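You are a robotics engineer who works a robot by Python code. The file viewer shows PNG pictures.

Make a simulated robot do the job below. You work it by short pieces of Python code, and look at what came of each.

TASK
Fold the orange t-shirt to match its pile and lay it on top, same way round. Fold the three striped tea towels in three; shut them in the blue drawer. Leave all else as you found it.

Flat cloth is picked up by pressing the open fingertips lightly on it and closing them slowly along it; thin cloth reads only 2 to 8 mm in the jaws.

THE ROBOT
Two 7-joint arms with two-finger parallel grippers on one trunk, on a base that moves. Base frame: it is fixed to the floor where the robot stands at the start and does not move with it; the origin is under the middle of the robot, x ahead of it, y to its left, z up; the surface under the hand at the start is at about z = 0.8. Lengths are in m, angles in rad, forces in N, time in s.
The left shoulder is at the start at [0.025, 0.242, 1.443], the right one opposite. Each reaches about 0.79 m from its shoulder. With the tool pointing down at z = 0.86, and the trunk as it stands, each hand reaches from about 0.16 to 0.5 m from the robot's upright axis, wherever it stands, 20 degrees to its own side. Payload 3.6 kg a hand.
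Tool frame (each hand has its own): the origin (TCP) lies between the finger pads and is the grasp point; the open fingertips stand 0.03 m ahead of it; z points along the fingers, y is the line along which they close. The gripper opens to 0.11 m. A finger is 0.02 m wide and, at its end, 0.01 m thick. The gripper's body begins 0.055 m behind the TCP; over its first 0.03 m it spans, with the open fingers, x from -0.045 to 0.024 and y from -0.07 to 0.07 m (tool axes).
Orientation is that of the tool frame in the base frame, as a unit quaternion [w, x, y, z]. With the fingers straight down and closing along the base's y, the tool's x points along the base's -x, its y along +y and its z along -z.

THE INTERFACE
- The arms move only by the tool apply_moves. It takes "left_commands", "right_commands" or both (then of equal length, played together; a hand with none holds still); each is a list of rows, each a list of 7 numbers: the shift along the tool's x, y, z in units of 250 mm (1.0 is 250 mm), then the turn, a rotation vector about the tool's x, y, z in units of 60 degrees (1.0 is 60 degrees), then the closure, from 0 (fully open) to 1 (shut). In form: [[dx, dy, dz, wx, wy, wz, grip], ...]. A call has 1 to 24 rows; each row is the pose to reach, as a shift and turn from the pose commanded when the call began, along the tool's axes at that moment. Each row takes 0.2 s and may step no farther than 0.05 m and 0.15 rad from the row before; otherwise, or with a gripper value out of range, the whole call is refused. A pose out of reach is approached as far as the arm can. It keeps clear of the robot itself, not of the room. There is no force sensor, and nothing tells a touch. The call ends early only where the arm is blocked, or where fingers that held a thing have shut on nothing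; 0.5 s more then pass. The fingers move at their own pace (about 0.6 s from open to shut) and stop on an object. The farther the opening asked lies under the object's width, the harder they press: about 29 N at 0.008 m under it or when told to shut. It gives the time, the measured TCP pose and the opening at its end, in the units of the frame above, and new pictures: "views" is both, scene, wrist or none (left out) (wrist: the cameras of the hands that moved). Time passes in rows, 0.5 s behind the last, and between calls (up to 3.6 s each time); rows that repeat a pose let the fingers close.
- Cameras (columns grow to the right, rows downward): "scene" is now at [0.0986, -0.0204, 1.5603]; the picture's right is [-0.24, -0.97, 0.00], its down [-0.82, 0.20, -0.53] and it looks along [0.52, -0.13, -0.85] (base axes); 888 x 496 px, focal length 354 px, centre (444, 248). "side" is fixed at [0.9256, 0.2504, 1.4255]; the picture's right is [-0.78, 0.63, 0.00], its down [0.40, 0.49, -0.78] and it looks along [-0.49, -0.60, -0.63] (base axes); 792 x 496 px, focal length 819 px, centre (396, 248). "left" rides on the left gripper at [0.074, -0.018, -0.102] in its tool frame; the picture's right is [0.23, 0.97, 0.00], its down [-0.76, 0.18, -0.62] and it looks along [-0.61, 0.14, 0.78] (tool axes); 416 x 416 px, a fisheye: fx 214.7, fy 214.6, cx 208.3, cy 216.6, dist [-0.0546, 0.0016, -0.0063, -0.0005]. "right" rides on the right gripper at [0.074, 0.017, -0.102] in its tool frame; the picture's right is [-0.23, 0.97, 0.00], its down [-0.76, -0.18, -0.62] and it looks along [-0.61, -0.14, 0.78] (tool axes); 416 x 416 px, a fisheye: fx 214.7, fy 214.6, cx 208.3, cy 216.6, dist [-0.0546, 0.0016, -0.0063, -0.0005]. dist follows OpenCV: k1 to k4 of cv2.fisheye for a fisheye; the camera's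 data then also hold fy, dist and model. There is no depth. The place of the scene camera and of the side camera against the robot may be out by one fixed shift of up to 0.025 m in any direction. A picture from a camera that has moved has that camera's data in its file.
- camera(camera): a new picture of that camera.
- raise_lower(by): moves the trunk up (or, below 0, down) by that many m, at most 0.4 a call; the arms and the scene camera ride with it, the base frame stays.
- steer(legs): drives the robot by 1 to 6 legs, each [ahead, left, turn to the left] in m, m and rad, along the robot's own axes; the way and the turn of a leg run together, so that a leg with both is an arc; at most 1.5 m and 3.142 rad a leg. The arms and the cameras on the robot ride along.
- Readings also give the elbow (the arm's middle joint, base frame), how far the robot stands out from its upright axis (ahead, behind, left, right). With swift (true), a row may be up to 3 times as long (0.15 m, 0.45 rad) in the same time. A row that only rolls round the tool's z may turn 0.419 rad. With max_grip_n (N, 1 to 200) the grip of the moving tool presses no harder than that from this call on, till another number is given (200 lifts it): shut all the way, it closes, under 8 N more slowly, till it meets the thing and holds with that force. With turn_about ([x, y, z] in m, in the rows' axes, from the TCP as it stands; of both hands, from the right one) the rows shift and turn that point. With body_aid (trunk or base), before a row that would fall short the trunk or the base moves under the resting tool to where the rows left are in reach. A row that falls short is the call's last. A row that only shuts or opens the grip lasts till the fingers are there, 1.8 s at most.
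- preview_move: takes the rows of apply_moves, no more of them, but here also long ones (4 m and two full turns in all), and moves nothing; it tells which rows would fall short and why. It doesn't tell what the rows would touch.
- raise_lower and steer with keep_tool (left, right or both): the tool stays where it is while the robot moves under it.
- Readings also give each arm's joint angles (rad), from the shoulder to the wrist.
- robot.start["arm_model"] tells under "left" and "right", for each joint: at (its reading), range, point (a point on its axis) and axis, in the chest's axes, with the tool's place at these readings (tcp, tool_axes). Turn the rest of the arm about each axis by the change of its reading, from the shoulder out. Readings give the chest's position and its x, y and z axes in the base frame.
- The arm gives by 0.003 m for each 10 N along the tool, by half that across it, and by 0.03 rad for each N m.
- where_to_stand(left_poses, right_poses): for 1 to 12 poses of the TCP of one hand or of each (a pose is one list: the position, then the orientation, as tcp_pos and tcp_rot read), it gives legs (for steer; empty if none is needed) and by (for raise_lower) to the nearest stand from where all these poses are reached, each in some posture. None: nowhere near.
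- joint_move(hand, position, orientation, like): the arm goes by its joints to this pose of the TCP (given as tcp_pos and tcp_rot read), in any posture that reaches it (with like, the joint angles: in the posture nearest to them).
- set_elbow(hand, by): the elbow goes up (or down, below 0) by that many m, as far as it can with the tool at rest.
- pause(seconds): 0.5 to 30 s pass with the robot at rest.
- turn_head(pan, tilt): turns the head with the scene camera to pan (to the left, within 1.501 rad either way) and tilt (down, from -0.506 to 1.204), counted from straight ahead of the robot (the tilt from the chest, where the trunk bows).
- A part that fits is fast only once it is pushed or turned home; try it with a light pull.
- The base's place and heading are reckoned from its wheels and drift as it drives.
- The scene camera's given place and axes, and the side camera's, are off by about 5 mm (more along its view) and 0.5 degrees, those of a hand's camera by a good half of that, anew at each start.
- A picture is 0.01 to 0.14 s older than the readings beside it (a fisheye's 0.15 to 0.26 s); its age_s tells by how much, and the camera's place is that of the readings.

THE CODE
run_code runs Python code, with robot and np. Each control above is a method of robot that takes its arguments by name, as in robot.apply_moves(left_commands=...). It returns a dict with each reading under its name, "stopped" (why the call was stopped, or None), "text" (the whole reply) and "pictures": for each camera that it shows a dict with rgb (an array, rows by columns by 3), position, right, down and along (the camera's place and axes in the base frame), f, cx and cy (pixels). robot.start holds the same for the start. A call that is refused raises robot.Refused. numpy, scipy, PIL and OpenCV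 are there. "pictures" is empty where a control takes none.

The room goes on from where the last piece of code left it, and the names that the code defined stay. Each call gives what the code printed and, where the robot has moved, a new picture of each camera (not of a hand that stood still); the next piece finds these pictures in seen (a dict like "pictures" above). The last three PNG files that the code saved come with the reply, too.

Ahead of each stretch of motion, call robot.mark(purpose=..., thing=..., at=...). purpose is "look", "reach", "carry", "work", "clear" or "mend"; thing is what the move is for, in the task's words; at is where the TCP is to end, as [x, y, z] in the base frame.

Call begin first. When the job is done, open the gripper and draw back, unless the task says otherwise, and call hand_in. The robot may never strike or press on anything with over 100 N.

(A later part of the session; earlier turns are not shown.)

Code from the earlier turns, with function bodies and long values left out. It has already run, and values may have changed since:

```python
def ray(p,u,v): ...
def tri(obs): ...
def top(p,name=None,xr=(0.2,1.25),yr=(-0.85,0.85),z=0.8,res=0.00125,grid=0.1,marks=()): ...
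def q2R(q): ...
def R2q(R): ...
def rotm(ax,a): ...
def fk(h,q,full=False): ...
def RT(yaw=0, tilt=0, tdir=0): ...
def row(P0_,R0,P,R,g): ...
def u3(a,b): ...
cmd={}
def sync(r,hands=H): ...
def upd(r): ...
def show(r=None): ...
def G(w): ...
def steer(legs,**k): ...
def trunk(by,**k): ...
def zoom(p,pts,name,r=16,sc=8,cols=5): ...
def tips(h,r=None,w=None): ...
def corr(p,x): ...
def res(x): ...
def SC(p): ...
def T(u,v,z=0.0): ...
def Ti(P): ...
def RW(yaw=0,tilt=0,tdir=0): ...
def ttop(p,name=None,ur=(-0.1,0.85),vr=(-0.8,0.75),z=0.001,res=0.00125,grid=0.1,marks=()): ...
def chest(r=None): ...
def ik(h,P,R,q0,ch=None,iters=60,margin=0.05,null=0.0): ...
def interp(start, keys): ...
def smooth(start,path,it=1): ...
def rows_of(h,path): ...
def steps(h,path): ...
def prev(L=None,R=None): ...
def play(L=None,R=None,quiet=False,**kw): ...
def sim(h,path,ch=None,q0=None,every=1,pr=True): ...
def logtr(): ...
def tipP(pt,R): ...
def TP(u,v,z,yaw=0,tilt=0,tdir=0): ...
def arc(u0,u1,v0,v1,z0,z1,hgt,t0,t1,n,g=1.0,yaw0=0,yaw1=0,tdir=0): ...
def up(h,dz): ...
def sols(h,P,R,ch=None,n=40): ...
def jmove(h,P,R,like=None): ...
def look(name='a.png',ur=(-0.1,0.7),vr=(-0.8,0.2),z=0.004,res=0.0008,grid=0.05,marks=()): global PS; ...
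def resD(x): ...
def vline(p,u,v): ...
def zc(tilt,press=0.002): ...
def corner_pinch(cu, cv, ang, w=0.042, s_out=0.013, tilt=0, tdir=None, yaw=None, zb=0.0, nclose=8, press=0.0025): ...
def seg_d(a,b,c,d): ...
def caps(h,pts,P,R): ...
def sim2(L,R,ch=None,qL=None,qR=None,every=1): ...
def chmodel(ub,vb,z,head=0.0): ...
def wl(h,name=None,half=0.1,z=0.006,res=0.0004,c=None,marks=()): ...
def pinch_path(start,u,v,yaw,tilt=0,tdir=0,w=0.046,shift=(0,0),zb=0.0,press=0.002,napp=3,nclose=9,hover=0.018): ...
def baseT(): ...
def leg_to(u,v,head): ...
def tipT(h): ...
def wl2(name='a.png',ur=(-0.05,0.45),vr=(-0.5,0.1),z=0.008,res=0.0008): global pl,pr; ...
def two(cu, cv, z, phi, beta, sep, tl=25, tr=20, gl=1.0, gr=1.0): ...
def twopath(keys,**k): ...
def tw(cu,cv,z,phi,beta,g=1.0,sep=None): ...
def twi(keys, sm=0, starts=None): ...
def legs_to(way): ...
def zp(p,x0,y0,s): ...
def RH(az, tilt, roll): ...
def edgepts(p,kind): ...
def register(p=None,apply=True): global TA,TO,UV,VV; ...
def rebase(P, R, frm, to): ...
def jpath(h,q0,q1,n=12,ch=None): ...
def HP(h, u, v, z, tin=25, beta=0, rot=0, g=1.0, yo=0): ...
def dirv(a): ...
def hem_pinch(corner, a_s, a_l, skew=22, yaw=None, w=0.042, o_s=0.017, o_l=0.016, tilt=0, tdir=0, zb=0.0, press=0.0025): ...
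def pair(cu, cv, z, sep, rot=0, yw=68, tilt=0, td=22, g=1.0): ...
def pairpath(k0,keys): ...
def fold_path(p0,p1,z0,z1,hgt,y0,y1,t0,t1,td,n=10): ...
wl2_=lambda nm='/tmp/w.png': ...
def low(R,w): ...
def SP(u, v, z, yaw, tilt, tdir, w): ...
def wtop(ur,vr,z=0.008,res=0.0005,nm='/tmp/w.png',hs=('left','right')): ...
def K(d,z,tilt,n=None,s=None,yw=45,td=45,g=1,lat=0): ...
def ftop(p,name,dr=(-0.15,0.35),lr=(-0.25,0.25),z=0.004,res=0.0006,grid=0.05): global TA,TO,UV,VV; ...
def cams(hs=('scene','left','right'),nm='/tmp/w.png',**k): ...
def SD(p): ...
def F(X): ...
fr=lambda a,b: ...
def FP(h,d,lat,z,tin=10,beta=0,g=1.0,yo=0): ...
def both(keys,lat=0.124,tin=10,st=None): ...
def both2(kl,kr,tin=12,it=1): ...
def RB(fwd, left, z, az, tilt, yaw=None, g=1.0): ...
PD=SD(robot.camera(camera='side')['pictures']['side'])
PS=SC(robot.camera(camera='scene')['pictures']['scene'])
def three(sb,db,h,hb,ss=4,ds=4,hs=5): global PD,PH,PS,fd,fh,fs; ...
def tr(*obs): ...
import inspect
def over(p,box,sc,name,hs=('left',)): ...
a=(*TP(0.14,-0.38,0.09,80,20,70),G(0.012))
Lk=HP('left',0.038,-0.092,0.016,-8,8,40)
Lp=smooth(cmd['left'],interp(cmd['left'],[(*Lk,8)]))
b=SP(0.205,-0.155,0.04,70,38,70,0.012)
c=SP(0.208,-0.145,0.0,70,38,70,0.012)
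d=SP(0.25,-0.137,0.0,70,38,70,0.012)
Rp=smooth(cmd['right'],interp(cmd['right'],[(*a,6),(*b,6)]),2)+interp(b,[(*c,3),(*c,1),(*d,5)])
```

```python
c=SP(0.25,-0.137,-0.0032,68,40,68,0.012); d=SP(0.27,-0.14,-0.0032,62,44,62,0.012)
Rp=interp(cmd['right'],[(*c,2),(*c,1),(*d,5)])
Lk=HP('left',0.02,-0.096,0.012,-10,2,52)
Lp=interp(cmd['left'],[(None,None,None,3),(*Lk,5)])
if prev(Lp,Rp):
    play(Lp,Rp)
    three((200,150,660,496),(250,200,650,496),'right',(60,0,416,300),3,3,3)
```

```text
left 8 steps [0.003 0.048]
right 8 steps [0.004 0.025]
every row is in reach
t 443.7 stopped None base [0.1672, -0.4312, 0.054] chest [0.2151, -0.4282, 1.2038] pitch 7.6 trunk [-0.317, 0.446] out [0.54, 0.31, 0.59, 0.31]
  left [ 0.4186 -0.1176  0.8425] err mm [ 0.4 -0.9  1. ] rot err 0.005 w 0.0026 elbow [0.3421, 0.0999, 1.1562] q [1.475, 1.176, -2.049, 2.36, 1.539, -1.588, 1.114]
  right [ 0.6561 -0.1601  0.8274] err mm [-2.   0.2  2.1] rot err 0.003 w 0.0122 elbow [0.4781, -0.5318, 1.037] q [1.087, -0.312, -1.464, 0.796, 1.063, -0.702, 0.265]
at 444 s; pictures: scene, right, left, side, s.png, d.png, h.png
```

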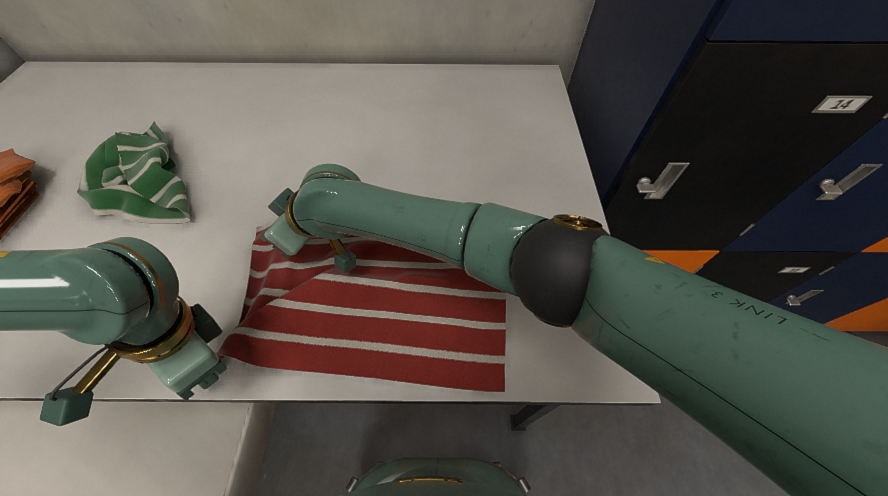

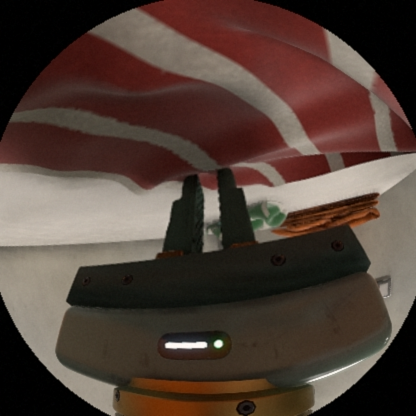

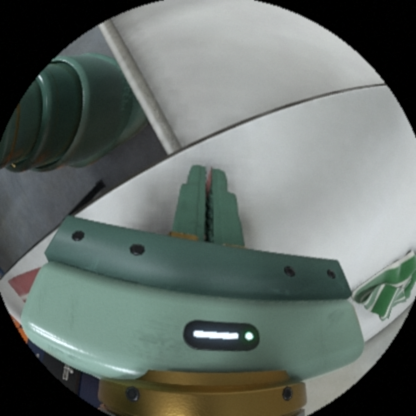

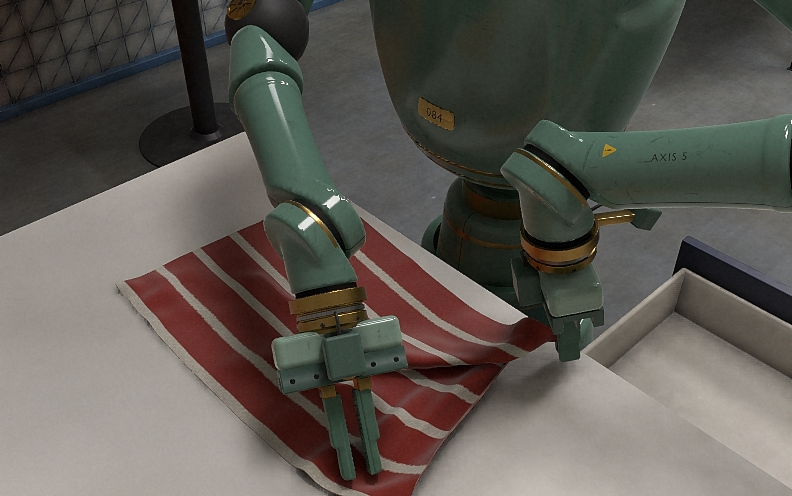

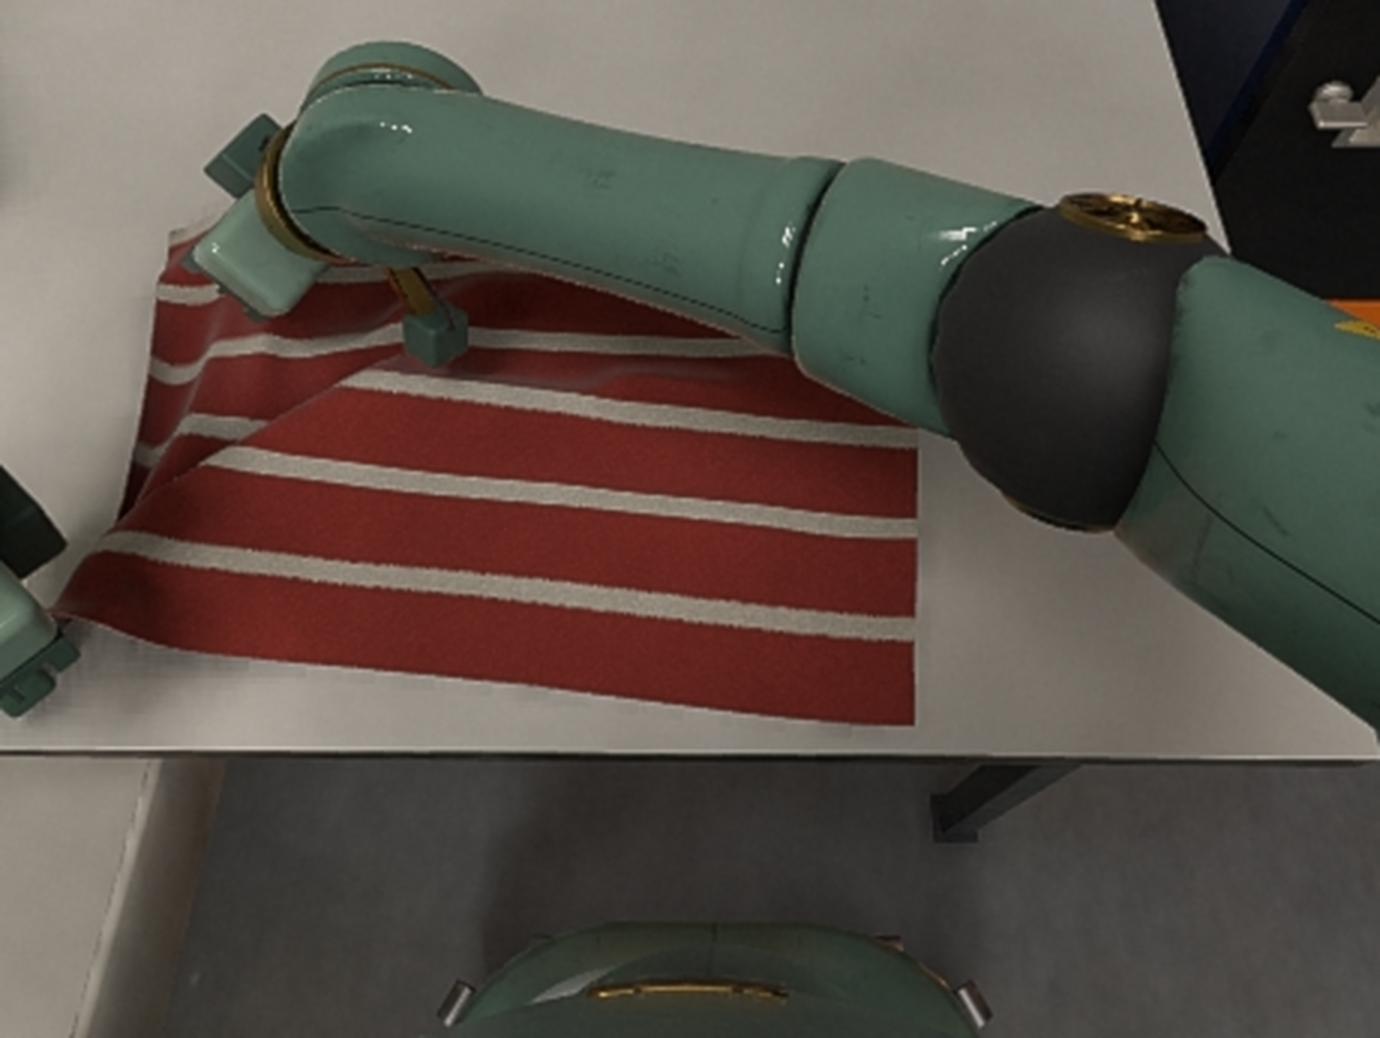

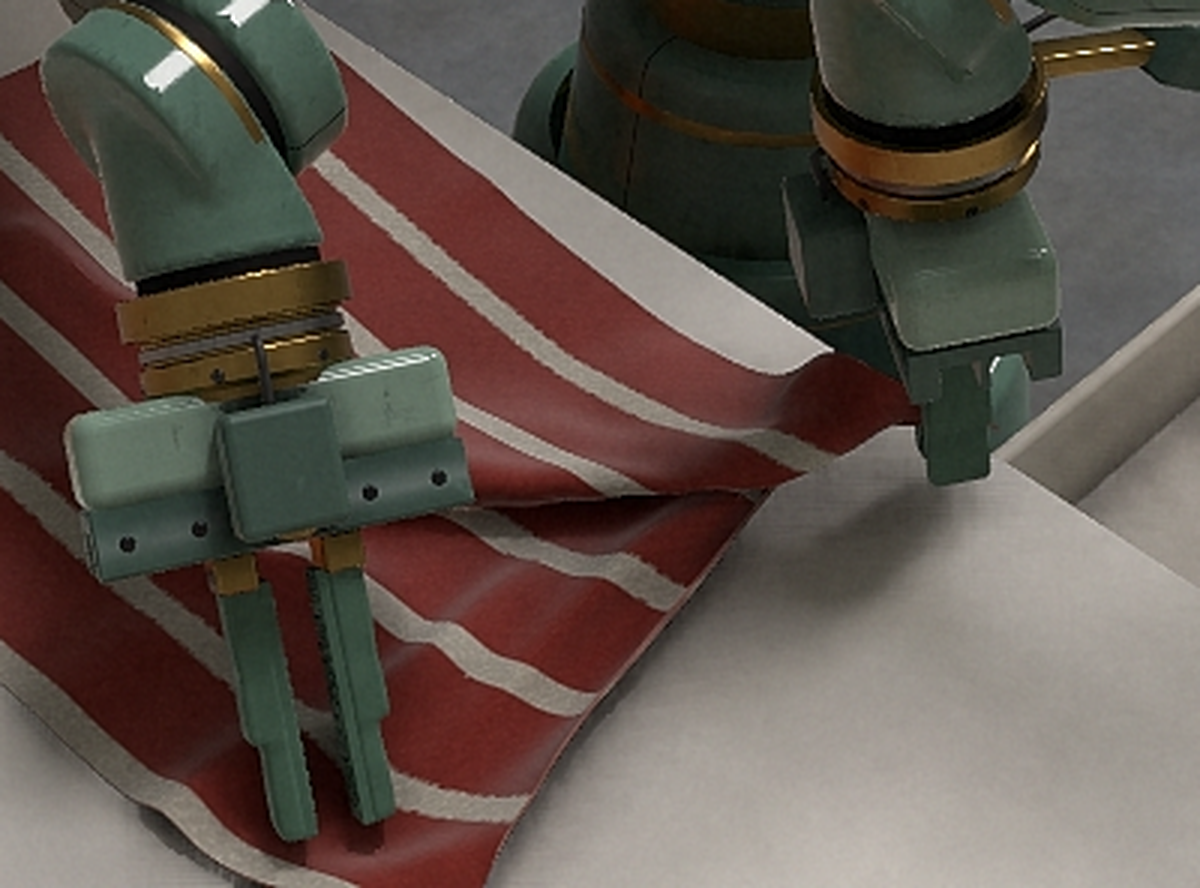

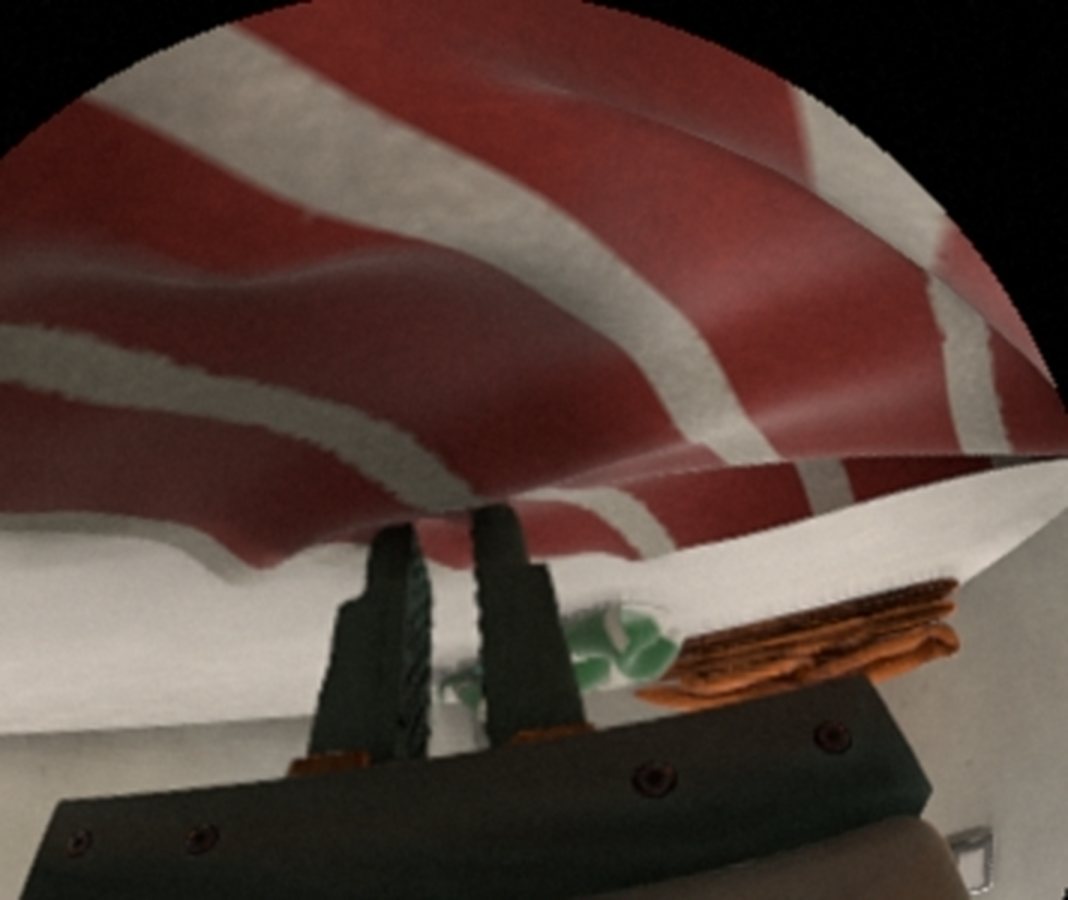

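```python
three((205,260,345,380),(420,310,590,440),'right',(300,40,416,220),8,7,6)
```

```text
at 444 s; pictures: s.png, d.png, h.png
```

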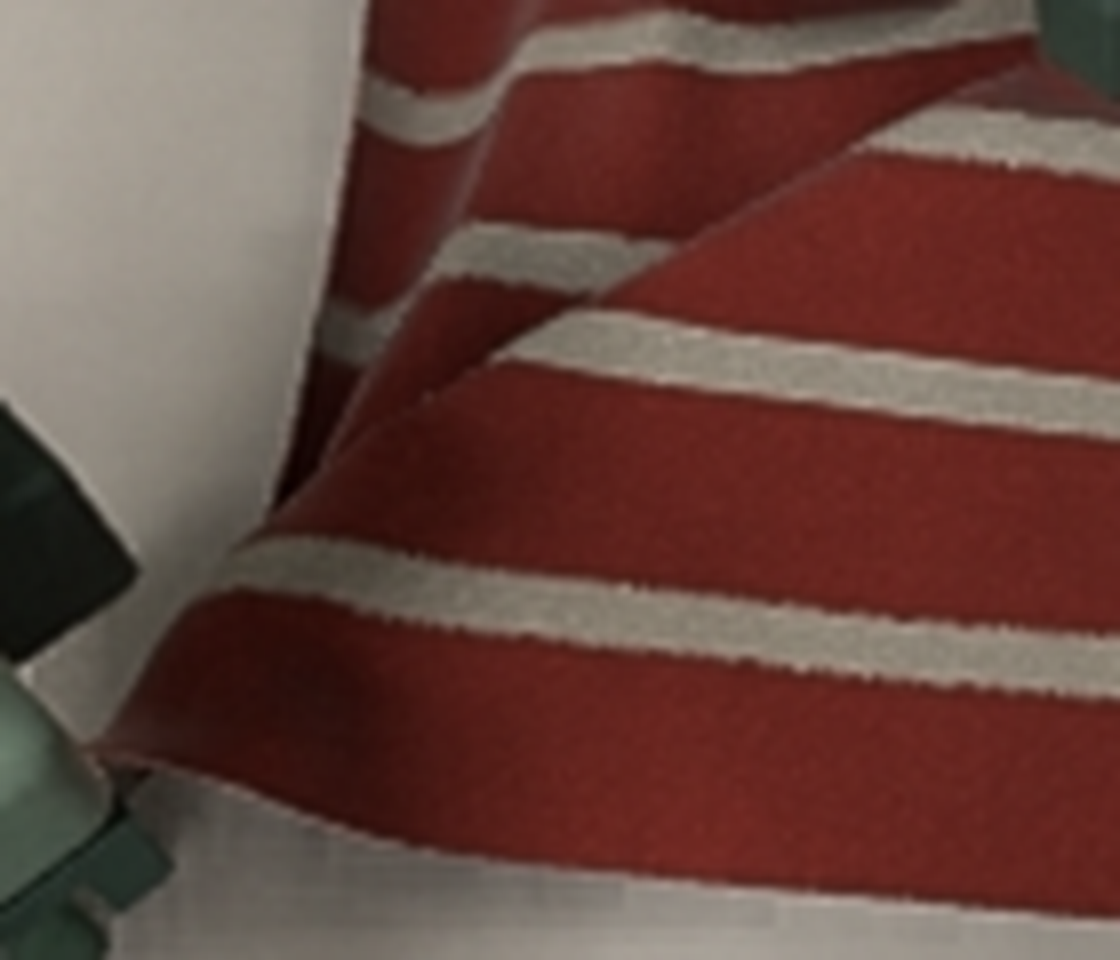

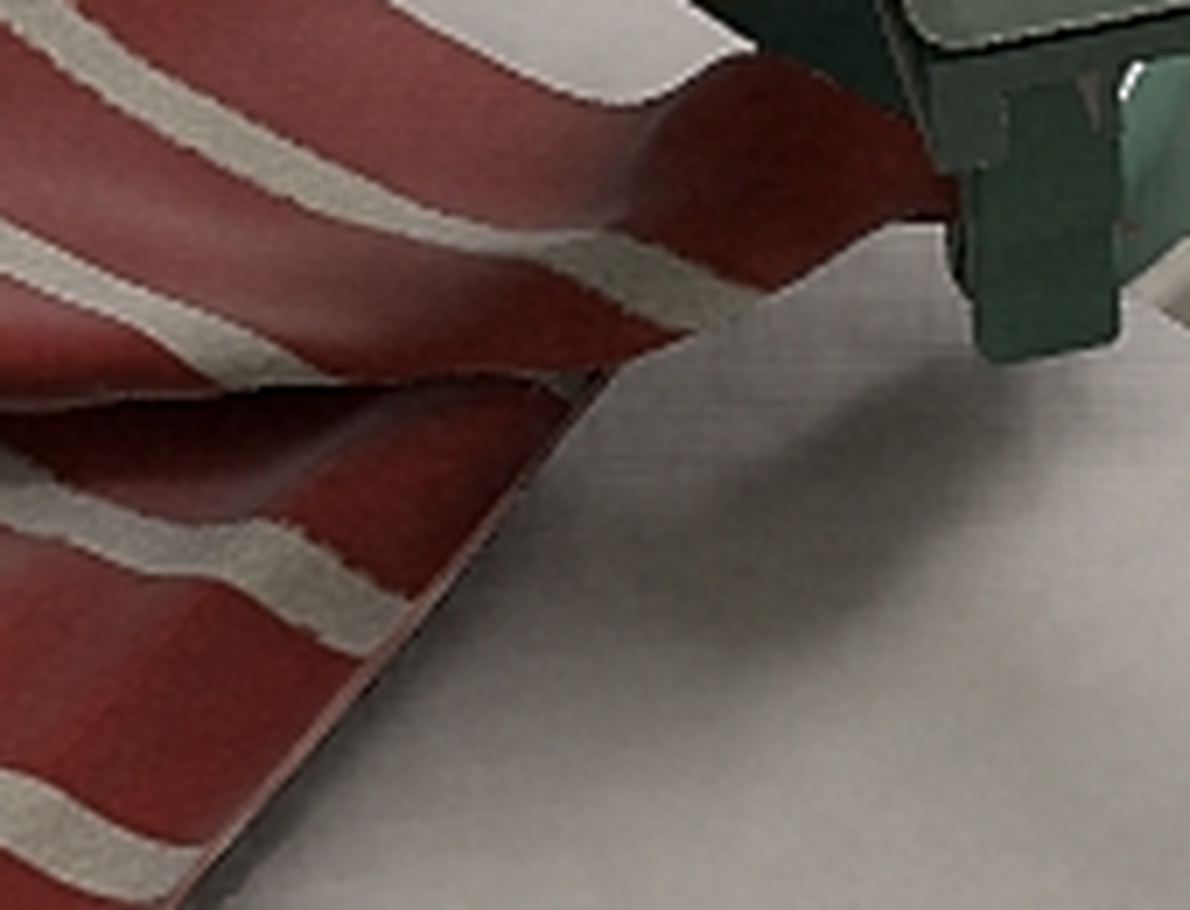

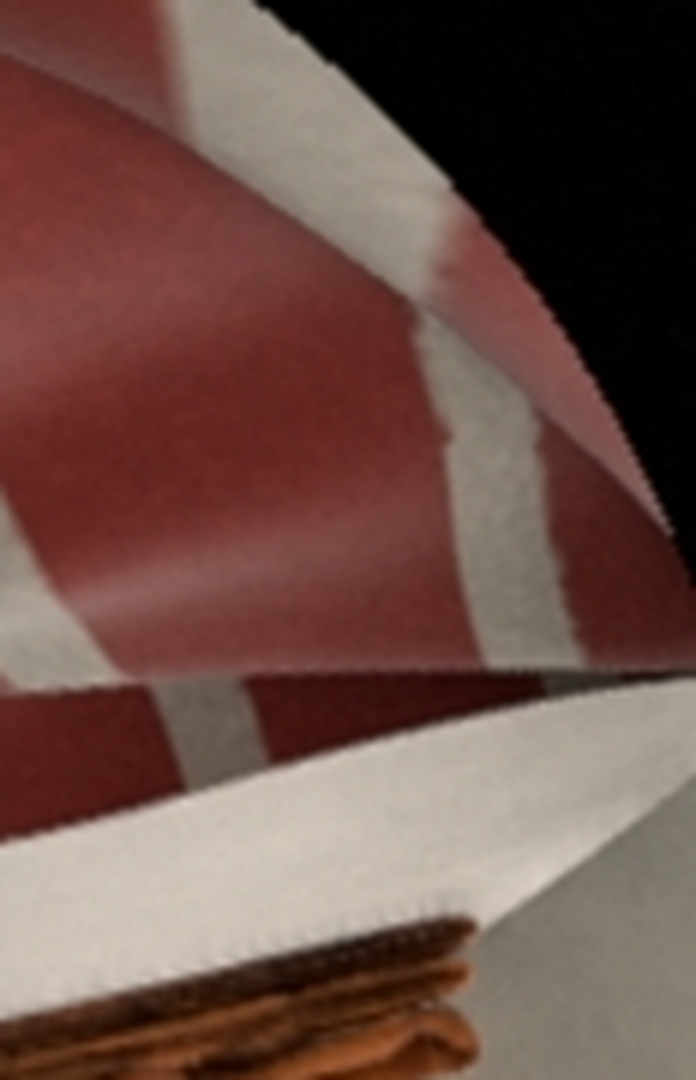

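```python
Lk=HP('left',0.008,-0.082,0.014,-24,38,56)
Lp=smooth(cmd['left'],interp(cmd['left'],[(*Lk,7)]))
Rp=[cmd['right']]*7
sim2(Lp,Rp,every=3)
if prev(Lp,None):
    play(Lp,None)
    three((205,230,405,400),(400,290,600,460),'right',(200,0,416,220),5,6,4)
```

```text
0 L [ 1.4  1.1 -2.   2.4  1.5 -1.7  1.3] e0.000 [-0.03  0.11  0.35] R [ 1.1 -0.3 -1.5  0.8  1.1 -0.7  0.3] e0.000 [ 0.06 -0.52  0.24] gap 0.103
3 L [ 1.4  0.9 -2.   2.4  1.7 -2.1  1.8] e0.000 [0.02 0.08 0.32] R [ 1.1 -0.3 -1.5  0.8  1.1 -0.7  0.3] e0.000 [ 0.06 -0.52  0.24] gap 0.096
6 L [ 1.4  0.7 -2.2  2.3  1.9 -2.4  2.3] e0.000 [0.07 0.01 0.31] R [ 1.1 -0.3 -1.5  0.8  1.1 -0.7  0.3] e0.000 [ 0.06 -0.52  0.24] gap 0.081
left 7 steps [0.002 0.098]
every row is in reach
t 445.7 stopped None base [0.1672, -0.4312, 0.054] chest [0.215, -0.4278, 1.2036] pitch 7.6 trunk [-0.317, 0.446] out [0.54, 0.31, 0.47, 0.31]
  left [ 0.4042 -0.1211  0.8359] err mm [ 0.6 -0.7  0.3] rot err 0.002 w 0.0026 elbow [0.4759, -0.017, 1.1299] q [1.517, 0.581, -2.347, 2.265, 1.892, -2.222, 2.258]
  right [ 0.6568 -0.1602  0.8274] err mm [-1.3  0.1  2.1] rot err 0.003 w 0.0119 elbow [0.4781, -0.5318, 1.037] q [1.089, -0.311, -1.463, 0.796, 1.065, -0.703, 0.264]
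at 446 s; pictures: scene, left, side, s.png, d.png, h.png
```

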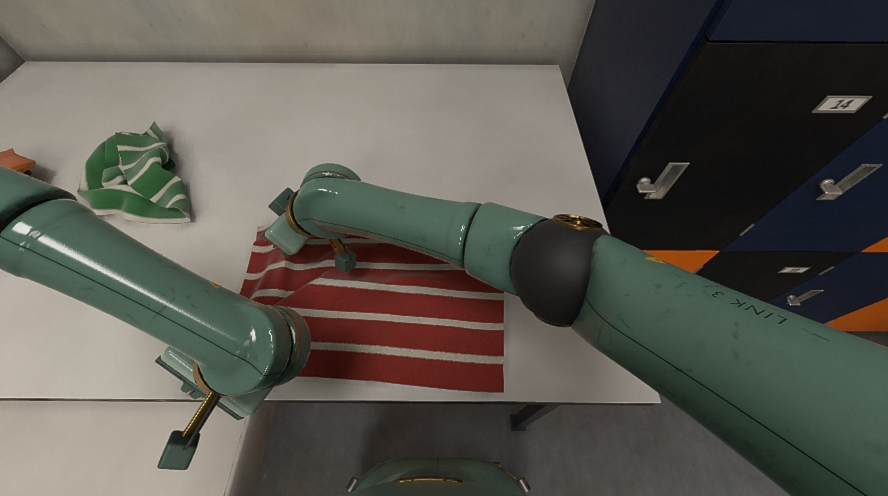

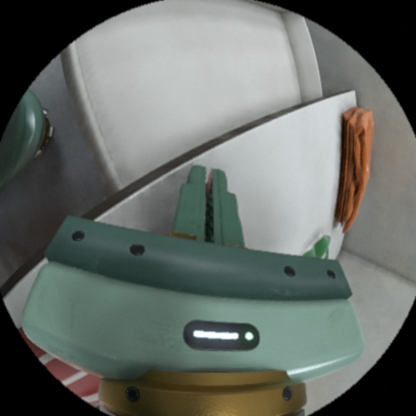

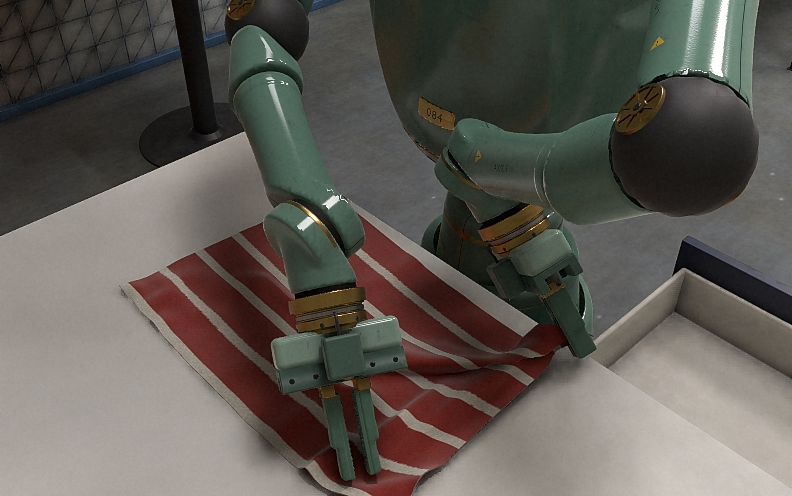

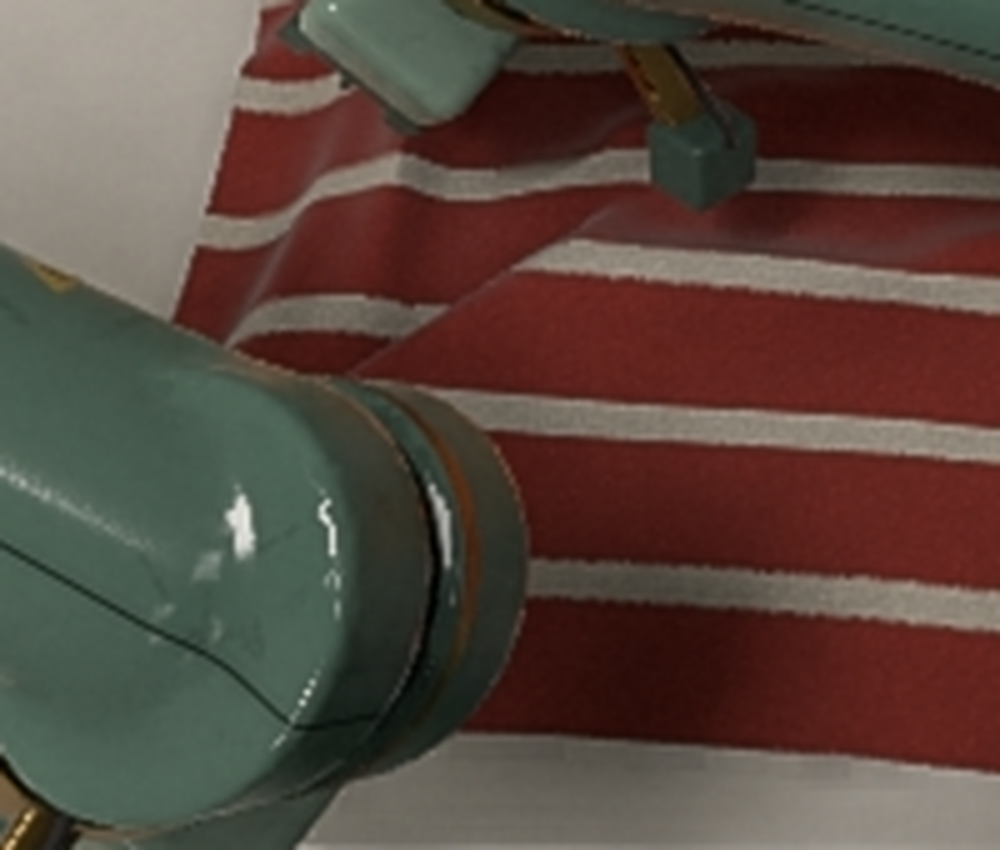

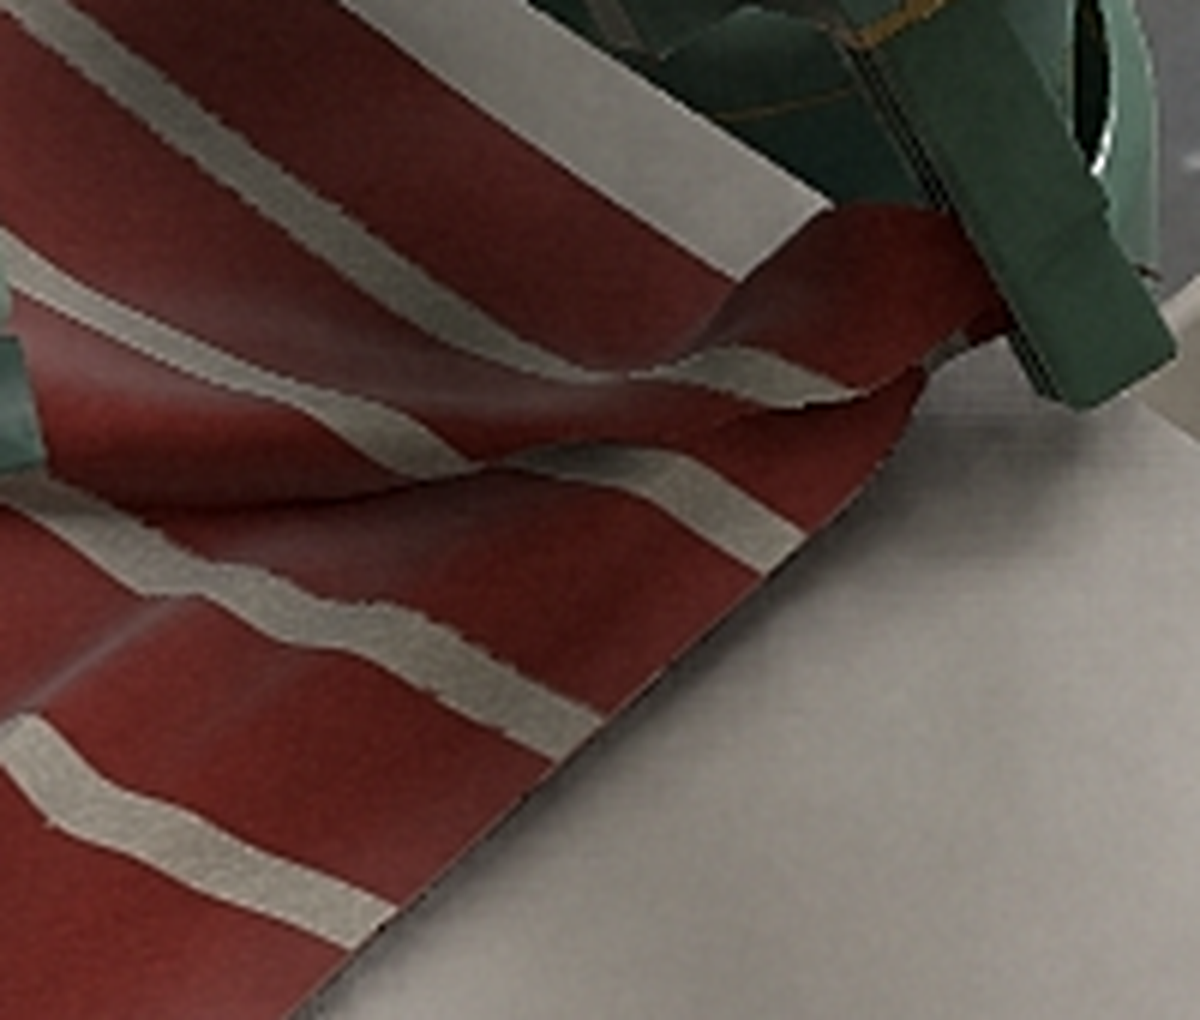

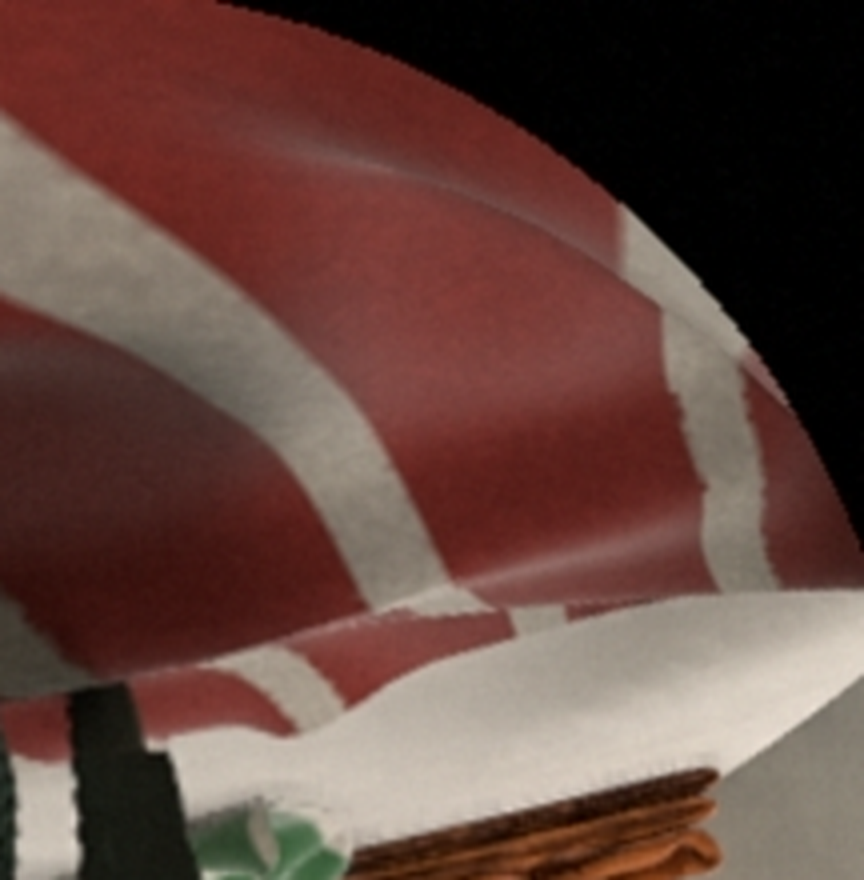

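```python
k1=HP('left',-0.002,-0.08,0.012,-24,38,56)
k2=HP('left',0.0,-0.081,0.010,-24,38,56,G(0.02))
k3=HP('left',-0.012,-0.055,0.02,-20,28,50,G(0.03))
k4=HP('left',0.01,-0.04,0.09,-5,5,35,G(0.042))
Lp=interp(cmd['left'],[(*k1,3),(*k2,3),(*k3,3),(*k4,5)])
e=SP(0.255,-0.17,0.05,62,40,62,0.012); f_=(*TP(0.20,-0.42,0.12,100,15,60),G(0.03))
Rp=interp(cmd['right'],[(None,None,None,6),(*e,2),(*f_,7)])
Rp=Rp[:7]+smooth(Rp[6],Rp[7:],2)
sim2(Lp,Rp,every=4)
if prev(Lp,Rp):
    robot.mark(purpose='clear',thing='red striped tea towel',at=list(Lp[-1][0]))
    play(Lp,Rp)
    three((180,150,640,450),(100,130,650,496),'left',(0,0,416,300),3,2,2)
```

```text
0 L [ 1.5  0.6 -2.3  2.3  1.9 -2.3  2.3] e0.000 [0.08 0.   0.32] R [ 1.1 -0.3 -1.5  0.8  1.1 -0.7  0.3] e0.000 [ 0.06 -0.52  0.24] gap 0.084
4 L [ 1.4  0.6 -2.3  2.3  1.9 -2.4  2.3] e0.000 [0.07 0.01 0.31] R [ 1.1 -0.3 -1.5  0.8  1.1 -0.7  0.3] e0.000 [ 0.06 -0.52  0.24] gap 0.089
8 L [ 1.3  1.  -2.1  2.5  1.6 -2.3  1.9] e0.000 [-0.    0.09  0.31] R [ 1.2 -0.  -1.5  1.3  1.2 -1.1  0.5] e0.000 [ 0.1  -0.6   0.27] gap 0.127
12 L [ 1.2  1.5 -1.6  2.5  1.5 -1.8  0.9] e0.061 [-0.14  0.15  0.38] R [ 1.4  0.3 -1.5  1.7  1.6 -1.4  0.3] e0.000 [ 0.11 -0.7   0.32] gap 0.273
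14 L [ 1.2  1.6 -1.5  2.5  1.6 -1.7  0.6] e0.052 [-0.16  0.16  0.39] R [ 1.5  0.5 -1.6  1.9  1.7 -1.6  0.2] e0.000 [ 0.11 -0.75  0.34] gap 0.340
left 15 steps [0.017 0.116]
right 15 steps [0.036 0.113]
left hand would fall short: row 10, 11, 12, 13, 14, 15 (row 10: joint 4 at its end (1 is at the shoulder); short by 0.004 m and 0.017 rad; the last pose is in reach with the trunk moved by 0.05 m; with body_aid the robot looks for a place from which the rows are in reach)
at 446 s; pictures: scene, side
```

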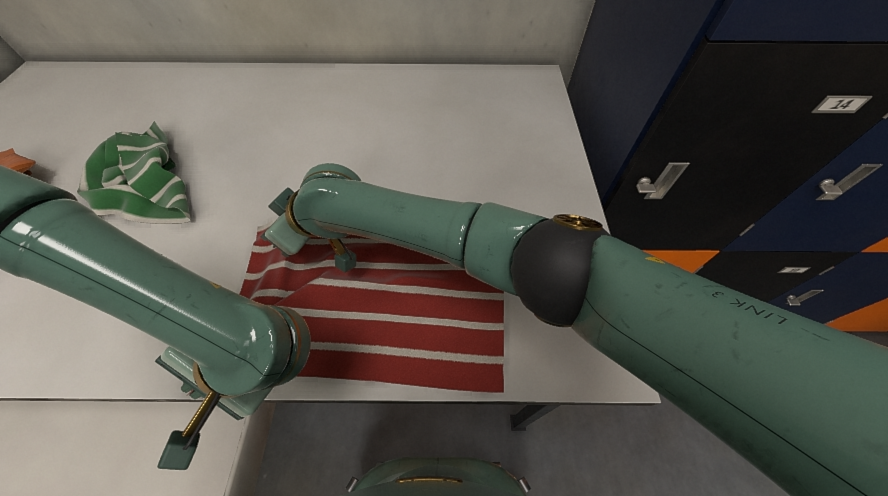

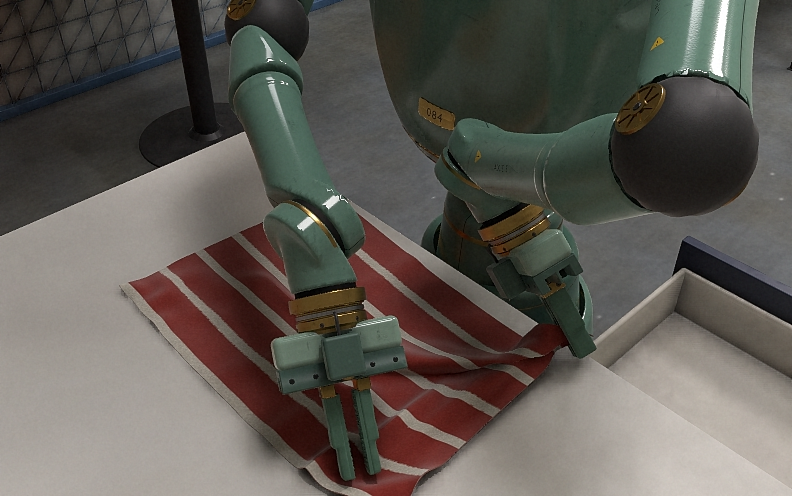

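```python
k3=HP('left',-0.004,-0.05,0.016,-24,30,50,G(0.03))
k4=HP('left',0.05,-0.025,0.04,-15,10,35,G(0.042)); k5=HP('left',0.14,-0.03,0.09,0,5,10,G(0.042))
Lp=interp(cmd['left'],[(*k1,3),(*k2,3),(*k3,3),(*k4,4),(*k5,4)])
Lp=Lp[:7]+smooth(Lp[6],Lp[7:],1)
if prev(Lp,Rp):
    robot.mark(purpose='clear',thing='red striped tea towel',at=list(Lp[-1][0]))
    play(Lp,Rp)
    three((180,150,640,450),(100,130,650,496),'left',(0,0,416,300),3,2,2)
```

```text
left 17 steps [0.025 0.136]
right 17 steps [0.036 0.113]
every row is in reach
t 450.1 stopped None base [0.1672, -0.4312, 0.054] chest [0.2154, -0.4278, 1.2041] pitch 7.6 trunk [-0.317, 0.446] out [0.49, 0.31, 0.61, 0.41]
  left [ 0.5285 -0.0404  0.9203] err mm [ 0.9 -0.2  0.4] rot err 0.005 w 0.0422 elbow [0.2857, 0.1209, 1.189] q [1.63, 1.393, -1.819, 2.157, 1.737, -1.497, -0.14]
  right [ 0.6103 -0.4324  0.949 ] err mm [-0.5 -0.3  0. ] rot err 0.005 w 0.0304 elbow [0.5409, -0.7618, 1.1421] q [1.496, 0.452, -1.555, 1.906, 1.728, -1.573, 0.178]
at 450 s; pictures: scene, right, left, side, s.png, d.png, h.png
```

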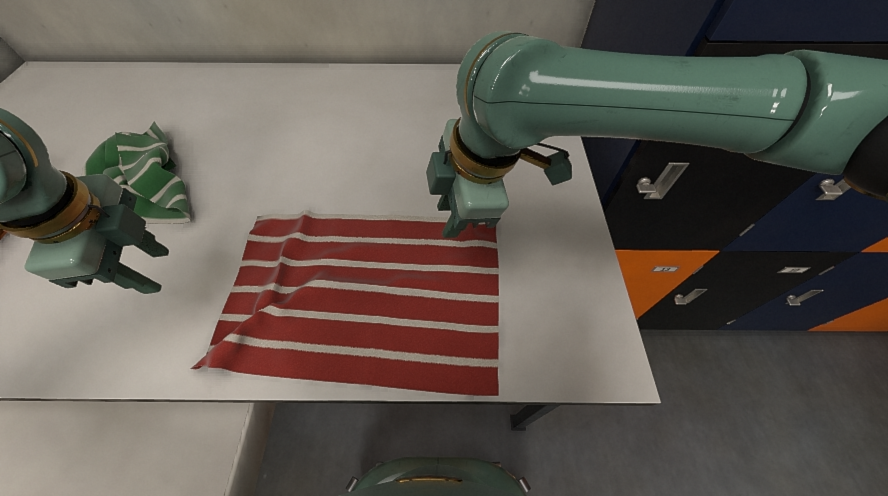

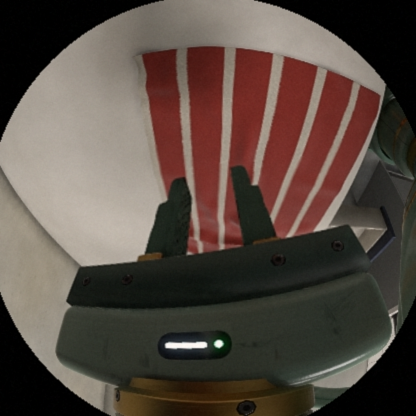

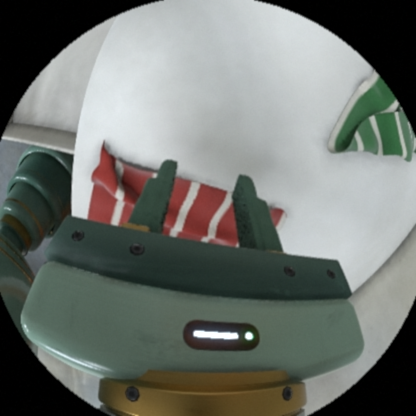

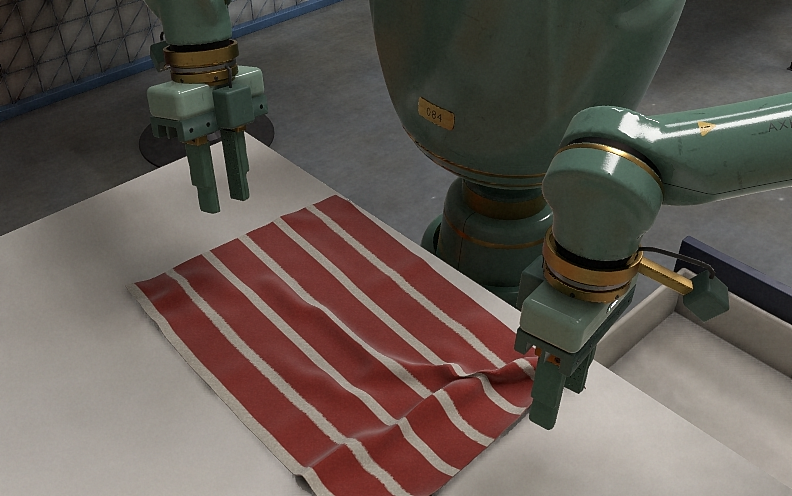

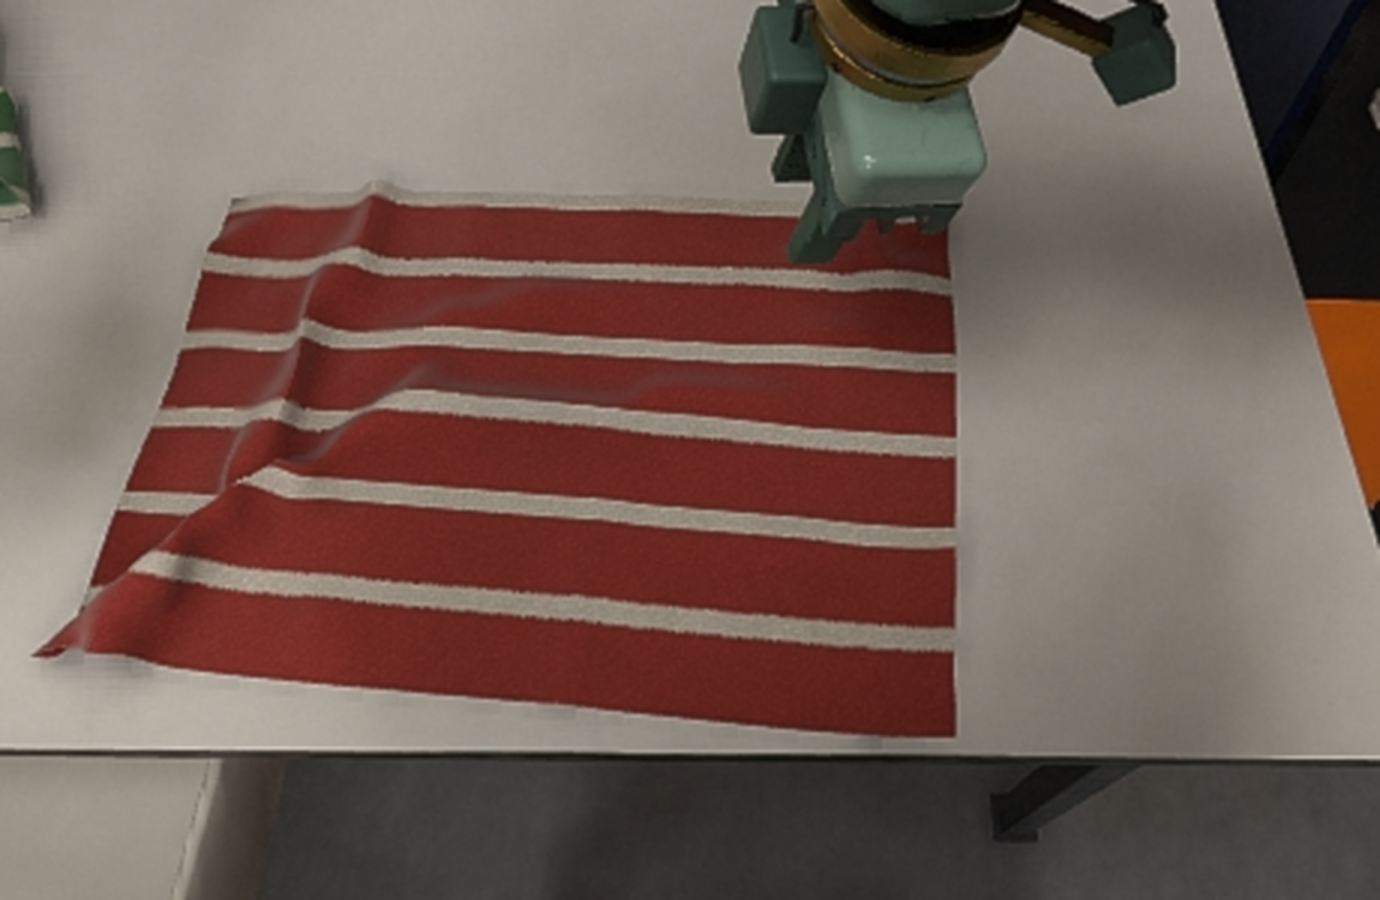

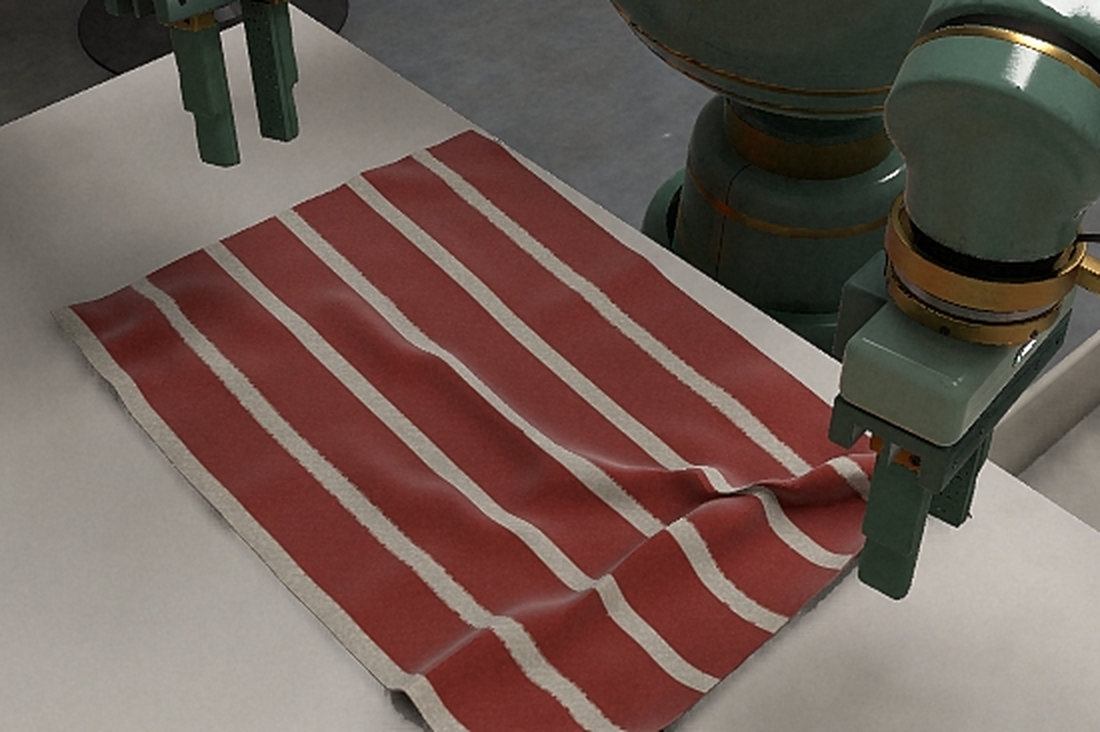

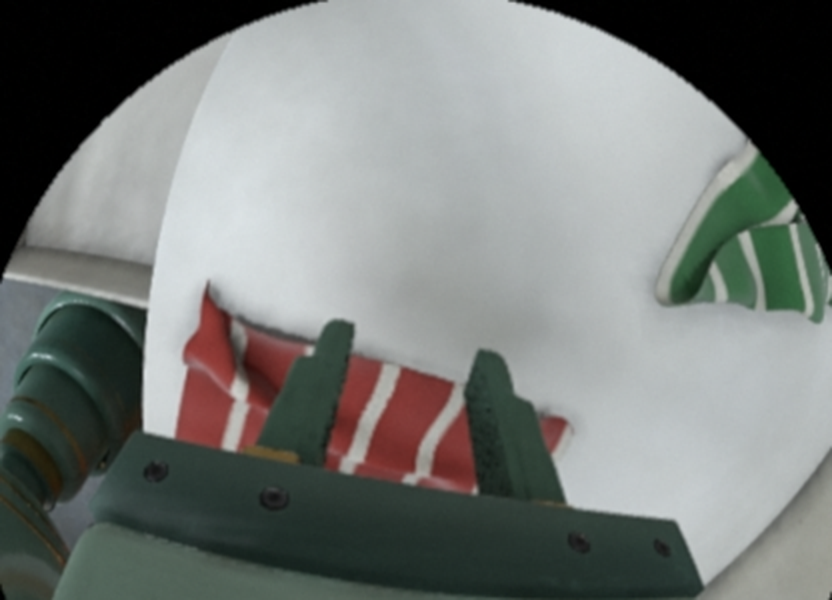

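```python
ttop(PS,'/tmp/a.png',(-0.05,0.40),(-0.60,0.0),0.002,0.0006,0.05); ttop(PD,'/tmp/b.png',(-0.05,0.40),(-0.60,0.0),0.002,0.0006,0.05)
pr=robot.camera(camera='right')['pictures']['right']; ttop(pr,'/tmp/c.png',(-0.05,0.40),(-0.60,0.0),0.002,0.0006,0.05)
```

```text
at 450 s; pictures: a.png, b.png, c.png
```

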